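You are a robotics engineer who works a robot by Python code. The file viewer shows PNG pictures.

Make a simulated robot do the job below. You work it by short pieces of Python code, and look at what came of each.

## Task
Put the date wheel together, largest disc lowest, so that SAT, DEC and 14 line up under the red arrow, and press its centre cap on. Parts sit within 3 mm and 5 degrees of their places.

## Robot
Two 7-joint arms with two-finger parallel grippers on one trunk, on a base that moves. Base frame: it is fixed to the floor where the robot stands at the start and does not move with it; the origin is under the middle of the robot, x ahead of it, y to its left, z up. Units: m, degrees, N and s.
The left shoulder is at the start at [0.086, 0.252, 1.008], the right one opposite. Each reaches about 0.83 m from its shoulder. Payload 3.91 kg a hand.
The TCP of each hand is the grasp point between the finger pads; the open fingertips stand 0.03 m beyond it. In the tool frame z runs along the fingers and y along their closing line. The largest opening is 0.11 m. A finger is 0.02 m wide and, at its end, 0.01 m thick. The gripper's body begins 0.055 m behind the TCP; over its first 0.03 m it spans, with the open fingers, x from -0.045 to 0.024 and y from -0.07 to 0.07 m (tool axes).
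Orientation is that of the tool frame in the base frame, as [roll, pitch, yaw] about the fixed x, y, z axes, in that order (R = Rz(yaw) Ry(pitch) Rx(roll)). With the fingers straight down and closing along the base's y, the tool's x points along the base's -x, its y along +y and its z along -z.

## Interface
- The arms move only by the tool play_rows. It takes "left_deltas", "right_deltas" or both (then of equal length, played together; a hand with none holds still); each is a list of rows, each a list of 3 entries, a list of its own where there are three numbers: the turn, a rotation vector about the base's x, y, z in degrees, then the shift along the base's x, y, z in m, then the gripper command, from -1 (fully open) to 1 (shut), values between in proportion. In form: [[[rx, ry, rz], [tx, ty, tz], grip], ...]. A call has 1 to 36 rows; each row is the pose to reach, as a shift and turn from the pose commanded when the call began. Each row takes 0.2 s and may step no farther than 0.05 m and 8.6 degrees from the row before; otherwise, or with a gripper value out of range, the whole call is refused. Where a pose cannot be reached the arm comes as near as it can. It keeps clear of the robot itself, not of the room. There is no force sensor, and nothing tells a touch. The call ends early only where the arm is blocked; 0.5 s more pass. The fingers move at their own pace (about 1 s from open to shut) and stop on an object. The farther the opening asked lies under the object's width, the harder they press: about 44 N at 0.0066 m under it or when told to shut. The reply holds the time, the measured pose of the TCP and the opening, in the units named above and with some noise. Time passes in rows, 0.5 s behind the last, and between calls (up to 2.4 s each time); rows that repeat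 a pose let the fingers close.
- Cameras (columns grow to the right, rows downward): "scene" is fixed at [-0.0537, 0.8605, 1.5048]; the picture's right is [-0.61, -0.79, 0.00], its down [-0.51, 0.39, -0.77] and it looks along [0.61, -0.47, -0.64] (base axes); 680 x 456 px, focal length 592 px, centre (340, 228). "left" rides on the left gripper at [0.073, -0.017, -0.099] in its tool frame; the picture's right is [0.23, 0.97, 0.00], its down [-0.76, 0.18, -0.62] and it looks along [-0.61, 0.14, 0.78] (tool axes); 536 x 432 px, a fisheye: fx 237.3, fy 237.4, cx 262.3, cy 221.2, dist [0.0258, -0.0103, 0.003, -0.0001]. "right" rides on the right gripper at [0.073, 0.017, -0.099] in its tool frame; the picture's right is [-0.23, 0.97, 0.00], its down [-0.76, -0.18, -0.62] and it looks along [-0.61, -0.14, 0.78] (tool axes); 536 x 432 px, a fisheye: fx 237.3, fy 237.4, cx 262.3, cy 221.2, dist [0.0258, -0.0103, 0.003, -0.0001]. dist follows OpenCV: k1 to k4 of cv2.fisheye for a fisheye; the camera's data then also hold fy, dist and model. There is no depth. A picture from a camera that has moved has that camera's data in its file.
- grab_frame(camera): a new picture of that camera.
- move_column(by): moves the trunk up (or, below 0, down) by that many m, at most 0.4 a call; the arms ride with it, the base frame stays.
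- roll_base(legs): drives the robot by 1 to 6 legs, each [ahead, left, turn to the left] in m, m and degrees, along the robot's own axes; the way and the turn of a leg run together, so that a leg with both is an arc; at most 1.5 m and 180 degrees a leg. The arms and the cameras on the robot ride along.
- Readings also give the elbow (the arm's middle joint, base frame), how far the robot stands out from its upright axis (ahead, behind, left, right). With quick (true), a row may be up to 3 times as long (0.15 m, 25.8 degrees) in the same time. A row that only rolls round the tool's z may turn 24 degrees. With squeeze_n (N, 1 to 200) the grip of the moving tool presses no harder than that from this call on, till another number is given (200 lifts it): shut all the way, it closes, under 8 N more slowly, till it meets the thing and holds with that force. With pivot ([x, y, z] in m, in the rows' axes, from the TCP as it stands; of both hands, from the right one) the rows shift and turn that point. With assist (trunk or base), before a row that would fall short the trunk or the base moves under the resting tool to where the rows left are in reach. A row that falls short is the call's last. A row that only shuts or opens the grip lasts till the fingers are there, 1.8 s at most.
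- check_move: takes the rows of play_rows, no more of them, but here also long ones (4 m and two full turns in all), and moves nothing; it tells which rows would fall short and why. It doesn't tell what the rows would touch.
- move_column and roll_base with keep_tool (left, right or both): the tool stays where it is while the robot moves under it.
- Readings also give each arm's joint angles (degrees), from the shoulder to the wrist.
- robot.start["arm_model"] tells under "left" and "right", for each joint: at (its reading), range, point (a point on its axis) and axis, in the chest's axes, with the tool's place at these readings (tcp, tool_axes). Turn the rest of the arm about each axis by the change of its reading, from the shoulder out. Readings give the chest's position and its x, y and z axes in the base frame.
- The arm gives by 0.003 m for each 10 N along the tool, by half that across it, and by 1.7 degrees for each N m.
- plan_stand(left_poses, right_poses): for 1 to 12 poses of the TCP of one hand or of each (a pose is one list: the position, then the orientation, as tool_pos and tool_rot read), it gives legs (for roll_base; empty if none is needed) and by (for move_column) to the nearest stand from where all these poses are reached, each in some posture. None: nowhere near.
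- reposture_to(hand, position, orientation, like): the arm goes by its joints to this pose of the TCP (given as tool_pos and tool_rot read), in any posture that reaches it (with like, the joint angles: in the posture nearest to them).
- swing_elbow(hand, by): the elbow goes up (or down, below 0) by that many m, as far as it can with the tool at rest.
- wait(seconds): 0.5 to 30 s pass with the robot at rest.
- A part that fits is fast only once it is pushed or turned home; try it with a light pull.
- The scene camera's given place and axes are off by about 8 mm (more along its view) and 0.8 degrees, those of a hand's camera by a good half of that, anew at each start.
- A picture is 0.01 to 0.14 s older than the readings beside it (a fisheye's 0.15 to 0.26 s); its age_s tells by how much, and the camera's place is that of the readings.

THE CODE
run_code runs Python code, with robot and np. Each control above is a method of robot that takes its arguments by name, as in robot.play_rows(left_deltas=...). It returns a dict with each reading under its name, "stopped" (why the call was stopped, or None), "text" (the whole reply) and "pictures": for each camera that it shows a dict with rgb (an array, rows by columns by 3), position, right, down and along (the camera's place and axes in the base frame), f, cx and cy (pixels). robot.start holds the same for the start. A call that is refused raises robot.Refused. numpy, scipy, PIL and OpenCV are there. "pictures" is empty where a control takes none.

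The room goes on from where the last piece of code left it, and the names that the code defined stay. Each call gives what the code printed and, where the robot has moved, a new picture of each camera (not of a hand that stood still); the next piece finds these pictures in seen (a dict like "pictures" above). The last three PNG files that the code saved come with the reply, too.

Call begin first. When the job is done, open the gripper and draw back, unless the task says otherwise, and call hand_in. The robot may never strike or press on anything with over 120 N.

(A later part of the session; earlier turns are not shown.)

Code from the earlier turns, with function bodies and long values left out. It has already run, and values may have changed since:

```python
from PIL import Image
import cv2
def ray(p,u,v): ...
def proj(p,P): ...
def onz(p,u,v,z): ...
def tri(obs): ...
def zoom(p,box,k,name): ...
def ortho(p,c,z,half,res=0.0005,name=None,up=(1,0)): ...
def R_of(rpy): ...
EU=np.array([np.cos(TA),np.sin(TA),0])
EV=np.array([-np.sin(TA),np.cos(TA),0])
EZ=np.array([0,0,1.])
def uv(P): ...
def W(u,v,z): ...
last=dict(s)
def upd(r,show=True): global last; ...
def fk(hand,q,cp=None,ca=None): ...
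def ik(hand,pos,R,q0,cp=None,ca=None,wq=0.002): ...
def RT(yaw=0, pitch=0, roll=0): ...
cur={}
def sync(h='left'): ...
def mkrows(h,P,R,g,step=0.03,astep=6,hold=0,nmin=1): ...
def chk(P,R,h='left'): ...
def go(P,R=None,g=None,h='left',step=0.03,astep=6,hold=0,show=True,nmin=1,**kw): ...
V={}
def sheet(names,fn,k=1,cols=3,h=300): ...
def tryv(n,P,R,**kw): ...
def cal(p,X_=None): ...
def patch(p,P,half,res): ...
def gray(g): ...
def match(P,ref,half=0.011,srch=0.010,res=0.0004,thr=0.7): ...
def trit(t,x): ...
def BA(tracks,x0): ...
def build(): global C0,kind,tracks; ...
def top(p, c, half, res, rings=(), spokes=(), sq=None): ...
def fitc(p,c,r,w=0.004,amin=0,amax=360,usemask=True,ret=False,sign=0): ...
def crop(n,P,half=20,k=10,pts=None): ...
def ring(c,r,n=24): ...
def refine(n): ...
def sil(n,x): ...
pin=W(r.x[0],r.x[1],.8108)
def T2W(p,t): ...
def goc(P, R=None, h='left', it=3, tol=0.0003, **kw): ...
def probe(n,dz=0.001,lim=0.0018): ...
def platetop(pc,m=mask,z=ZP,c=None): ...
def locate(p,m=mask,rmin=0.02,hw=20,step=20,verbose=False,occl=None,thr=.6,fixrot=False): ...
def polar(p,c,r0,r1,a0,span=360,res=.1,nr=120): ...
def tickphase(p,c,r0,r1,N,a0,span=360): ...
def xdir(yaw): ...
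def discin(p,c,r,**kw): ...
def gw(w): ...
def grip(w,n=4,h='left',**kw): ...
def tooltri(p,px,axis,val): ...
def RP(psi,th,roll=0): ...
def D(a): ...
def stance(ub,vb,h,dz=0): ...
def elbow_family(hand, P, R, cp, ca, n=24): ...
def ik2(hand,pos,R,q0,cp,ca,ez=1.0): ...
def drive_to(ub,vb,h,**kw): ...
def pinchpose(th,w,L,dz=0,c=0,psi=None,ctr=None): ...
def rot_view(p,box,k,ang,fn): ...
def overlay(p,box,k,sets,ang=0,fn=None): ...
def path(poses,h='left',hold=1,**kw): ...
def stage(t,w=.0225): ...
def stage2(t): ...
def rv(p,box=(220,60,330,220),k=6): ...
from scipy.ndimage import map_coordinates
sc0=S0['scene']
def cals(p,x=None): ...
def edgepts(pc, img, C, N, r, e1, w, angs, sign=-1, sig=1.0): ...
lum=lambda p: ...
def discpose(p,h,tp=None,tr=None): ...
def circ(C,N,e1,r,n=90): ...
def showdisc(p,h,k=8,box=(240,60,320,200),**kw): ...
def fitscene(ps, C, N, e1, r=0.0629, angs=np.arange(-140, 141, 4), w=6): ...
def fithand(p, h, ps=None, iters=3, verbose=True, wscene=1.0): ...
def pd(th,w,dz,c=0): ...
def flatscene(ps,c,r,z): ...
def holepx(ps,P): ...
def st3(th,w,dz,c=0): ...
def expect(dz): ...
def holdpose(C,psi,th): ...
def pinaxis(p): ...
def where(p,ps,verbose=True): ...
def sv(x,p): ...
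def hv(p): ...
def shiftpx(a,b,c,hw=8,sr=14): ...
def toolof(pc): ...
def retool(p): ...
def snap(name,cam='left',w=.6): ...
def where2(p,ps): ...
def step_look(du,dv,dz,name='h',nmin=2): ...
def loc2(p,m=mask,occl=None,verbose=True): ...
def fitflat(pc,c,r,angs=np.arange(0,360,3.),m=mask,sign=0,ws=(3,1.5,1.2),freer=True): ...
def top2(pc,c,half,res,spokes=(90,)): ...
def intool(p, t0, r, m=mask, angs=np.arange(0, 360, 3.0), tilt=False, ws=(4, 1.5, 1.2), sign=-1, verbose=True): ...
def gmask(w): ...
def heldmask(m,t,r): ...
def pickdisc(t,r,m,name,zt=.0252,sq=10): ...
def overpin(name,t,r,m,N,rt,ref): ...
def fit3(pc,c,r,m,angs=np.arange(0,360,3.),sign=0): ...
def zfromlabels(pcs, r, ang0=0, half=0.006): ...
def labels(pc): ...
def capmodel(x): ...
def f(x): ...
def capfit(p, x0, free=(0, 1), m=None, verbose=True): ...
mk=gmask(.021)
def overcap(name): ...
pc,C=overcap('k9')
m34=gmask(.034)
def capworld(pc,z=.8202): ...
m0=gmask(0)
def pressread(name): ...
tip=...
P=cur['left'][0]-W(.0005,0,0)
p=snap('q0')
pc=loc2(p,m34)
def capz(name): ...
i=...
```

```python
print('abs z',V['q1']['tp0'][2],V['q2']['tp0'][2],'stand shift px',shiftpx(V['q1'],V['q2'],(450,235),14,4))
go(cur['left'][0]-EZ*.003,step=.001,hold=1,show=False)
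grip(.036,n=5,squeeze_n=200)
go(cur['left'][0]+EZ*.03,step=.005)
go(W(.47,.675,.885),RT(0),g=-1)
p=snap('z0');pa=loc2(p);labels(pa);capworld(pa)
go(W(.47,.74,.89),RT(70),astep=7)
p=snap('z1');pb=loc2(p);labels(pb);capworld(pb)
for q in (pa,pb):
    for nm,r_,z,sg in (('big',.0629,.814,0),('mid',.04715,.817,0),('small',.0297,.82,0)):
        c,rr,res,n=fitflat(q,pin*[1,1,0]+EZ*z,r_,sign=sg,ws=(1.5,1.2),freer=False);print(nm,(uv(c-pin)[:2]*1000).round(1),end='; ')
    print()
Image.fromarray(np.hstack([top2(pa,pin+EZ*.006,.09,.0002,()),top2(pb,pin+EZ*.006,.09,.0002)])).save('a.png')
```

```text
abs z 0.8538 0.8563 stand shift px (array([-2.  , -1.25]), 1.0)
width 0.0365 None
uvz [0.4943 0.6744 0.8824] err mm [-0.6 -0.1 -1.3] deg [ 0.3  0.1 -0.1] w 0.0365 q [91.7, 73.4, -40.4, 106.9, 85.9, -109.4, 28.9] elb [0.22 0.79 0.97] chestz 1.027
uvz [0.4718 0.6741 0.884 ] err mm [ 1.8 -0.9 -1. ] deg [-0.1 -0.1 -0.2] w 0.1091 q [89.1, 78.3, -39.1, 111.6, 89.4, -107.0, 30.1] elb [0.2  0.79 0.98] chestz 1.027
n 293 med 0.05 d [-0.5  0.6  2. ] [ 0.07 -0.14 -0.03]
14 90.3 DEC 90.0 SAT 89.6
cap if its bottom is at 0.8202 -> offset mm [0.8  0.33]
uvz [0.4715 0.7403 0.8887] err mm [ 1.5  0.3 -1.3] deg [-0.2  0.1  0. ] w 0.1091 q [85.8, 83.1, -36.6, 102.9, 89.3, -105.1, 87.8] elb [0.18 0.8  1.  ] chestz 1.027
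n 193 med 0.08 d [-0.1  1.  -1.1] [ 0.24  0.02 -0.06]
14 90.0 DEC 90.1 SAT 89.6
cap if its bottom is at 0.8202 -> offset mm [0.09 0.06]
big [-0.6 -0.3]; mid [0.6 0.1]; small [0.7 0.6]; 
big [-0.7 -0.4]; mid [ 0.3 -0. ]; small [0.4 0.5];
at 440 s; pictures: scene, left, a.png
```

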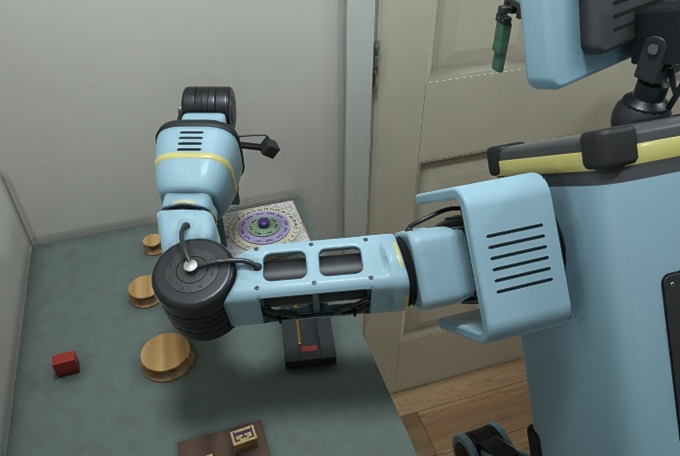

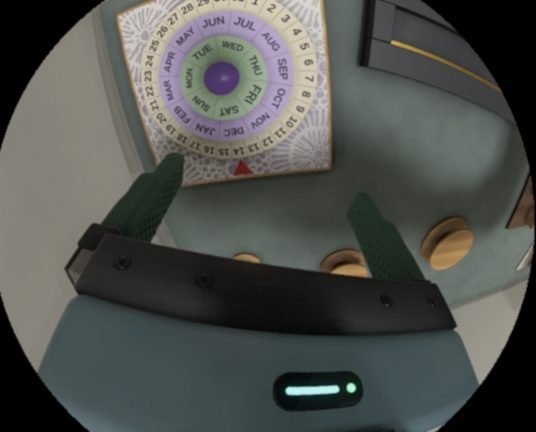

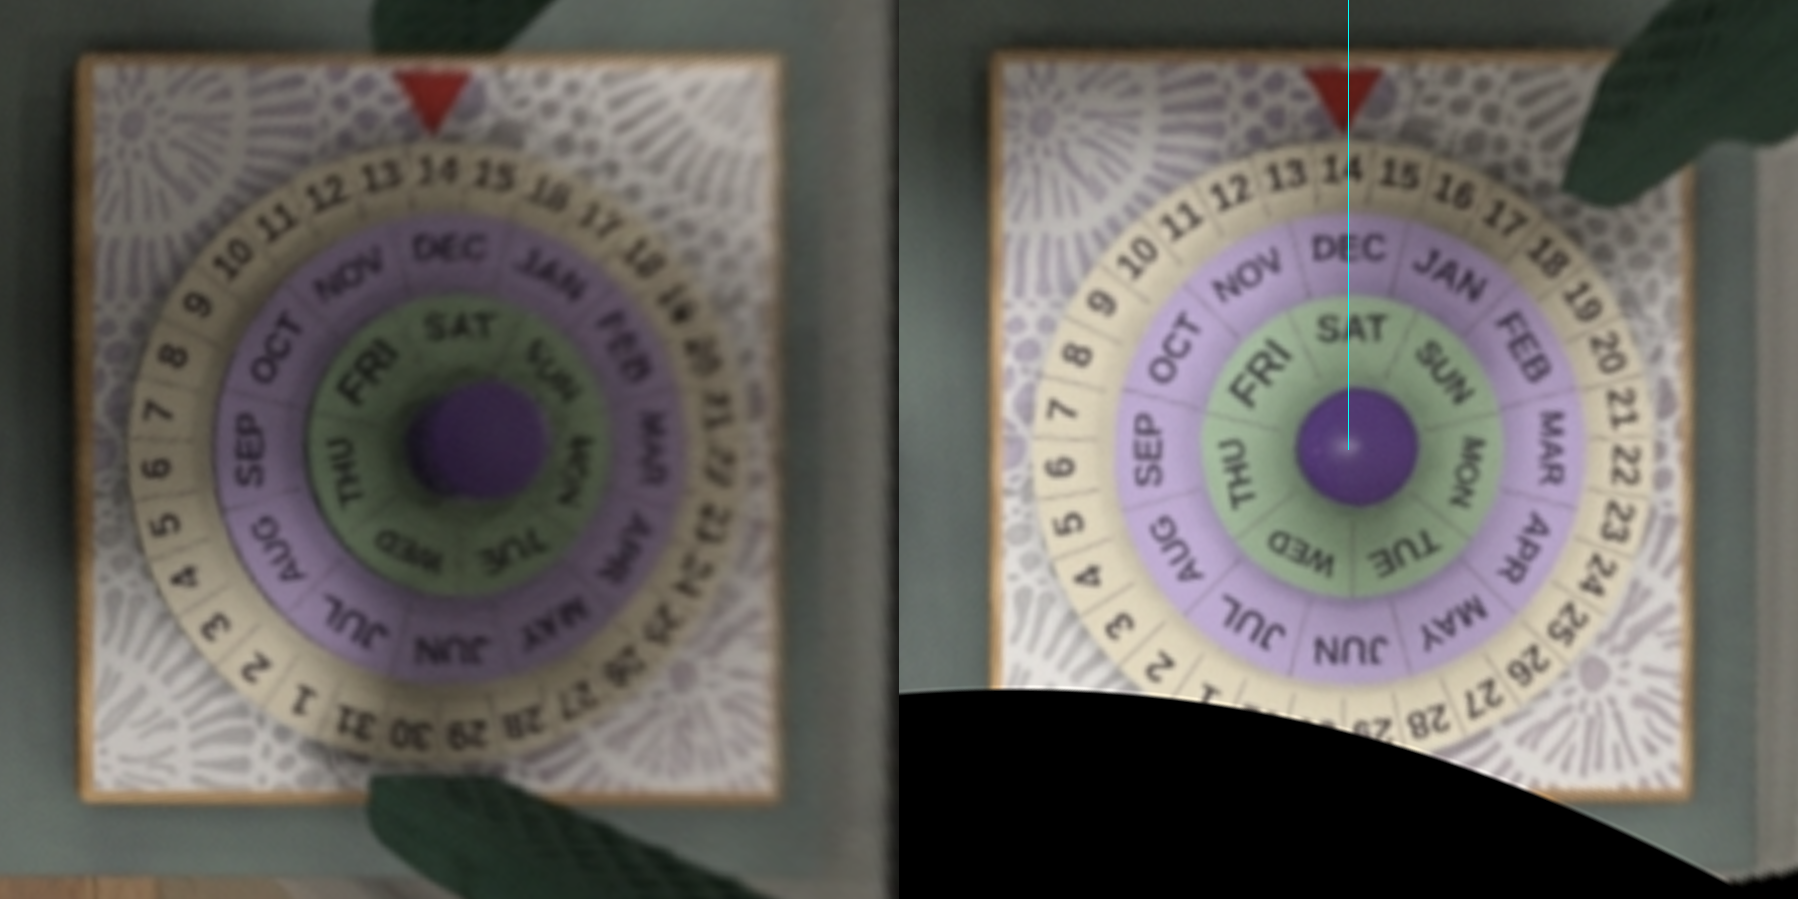

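```python
go(W(.42,.70,.97),RT(20))
P=W(.385,.617,1.10);chk(P,RT(0));go(P,RT(0))
robot.wait(seconds=2)
ps=robot.grab_frame(camera='scene')['pictures']['scene'];p=snap('z2')
for nm,c in (('red block',(65,362)),('tray',(309,350)),('letter',(243,438))):print(nm,shiftpx(sc0,ps,c,8,5))
print('plate',[shiftpx(V['s2'] if 's2' in V else sc0,p,c,8,5) for c in ((252,127),(334,146),(243,193),(312,205))])
pc=loc2(p);print('plate-implied tool',uv(pc['tp']),'read',uv(p['tp0']))
zoom(p,(200,20,500,260),5,'a.png')
```

```text
uvz [0.4216 0.6998 0.9692] err mm [ 1.6 -0.2 -0.8] deg [-0.  -0.1  0. ] w 0.1091 q [91.8, 85.8, -30.0, 113.5, 99.3, -115.7, 48.7] elb [0.17 0.81 1.02] chestz 1.0311
left hand would fall short: row 2, 3, 4 (row 2: joint 1, 6 at its end (1 is at the shoulder); short by 0.03 m and 4.0 degrees; another posture of the arm reaches the last pose; with assist the robot looks for a place from which the rows are in reach)
!! time_s: 444.4
left_tool_pos: [0.6145, 0.4907, 1.009]
left_tool_rot: [-180.0, 0.2, 173.6]
left_grip_width: 0.1091
left_joint angles: [157.9, 84.7, -93.3, 115.5, 106.8, -115.3, 48.2]
left_elbow: [0.4334, 0.6985, 1.0599]
left hand out of reach, approached as far as the arm can: row 3 (row 3: joint 1, 6 at its end (1 is at the shoulder); short by 0.028 m and 3.0 degrees)
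right_tool_pos: [0.458, 0.0961, 1.1443]
right_tool_rot: [180.0, 0.1, 159.8]
right_grip_width: 0.1104
right_joint angles: [152.7, 4.7, -66.3, 88.6, -59.5, 113.6, -83.5]
right_elbow: [0.3675, -0.1649, 1.1959]
left joints allow a turn about the tool's z of: [220.0, -120.0]
trunk travel left (down, up): [-0.28, 0.234]
robot x, y, heading: [0.105, 0.195, -20.0]
stands out: [0.447, 0.317, 0.647, 0.321]
chest position: [0.17, 0.1761, 1.0388]
chest axes: [[0.7756, -0.2851, -0.5631], [0.3449, 0.9386, -0.0001], [0.5286, -0.1942, 0.8264]]
uvz [0.4096 0.6713 1.009 ] err mm [ 24.6  54.3 -91. ] deg [-0.  -0.2 13.6] w 0.1091 q [157.9, 84.7, -93.3, 115.5, 106.8, -115.3, 48.2] elb [0.17 0.8  1.06] chestz 1.0388
red block (array([0., 0.]), 1.0)
tray (array([0., 0.]), 0.9)
letter (array([0., 0.]), 0.99)
plate [(array([4. , 0.5]), 0.29), (array([3., 5.]), 0.17), (array([5. , 4.5]), -0.09), (array([5., 5.]), 0.3)]
n 303 med 0.08 d [-1.1  0.5 -0.1] [0.15 0.15 0.09]
plate-implied tool [0.4106 0.6712 1.0098] read [0.4096 0.6712 1.0092]
at 447 s; pictures: scene, left, a.png
```

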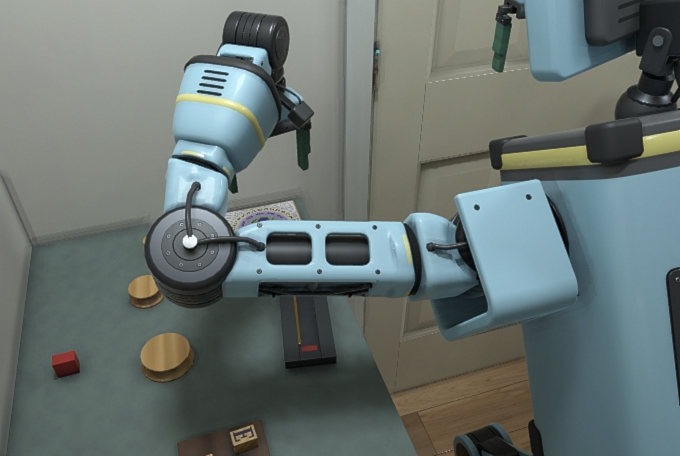

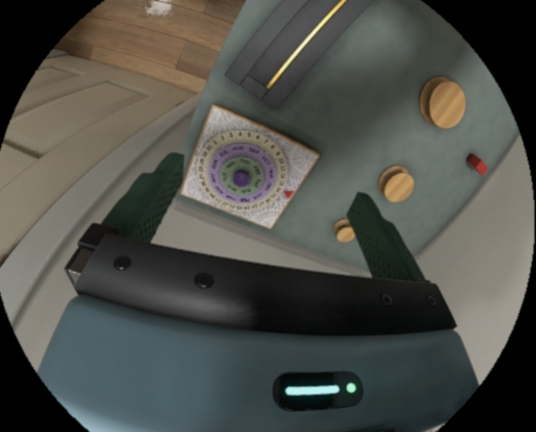

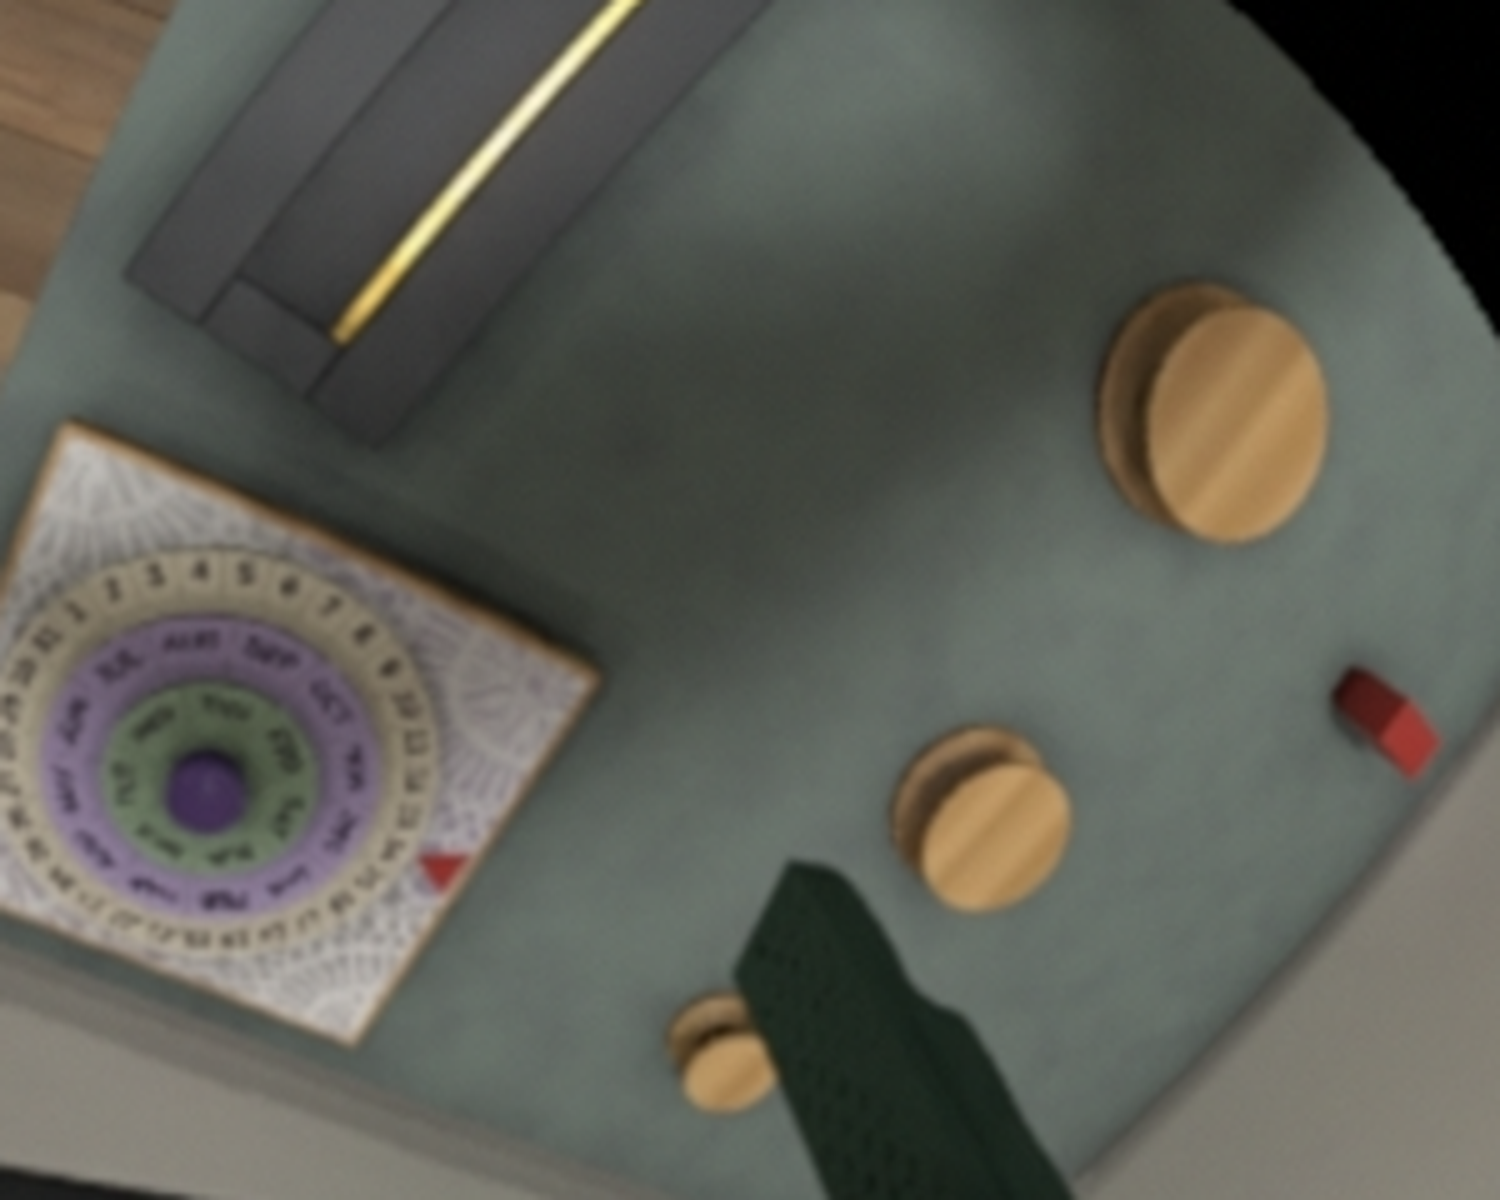

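Request:
hand_in()

```text
Handed in.
```

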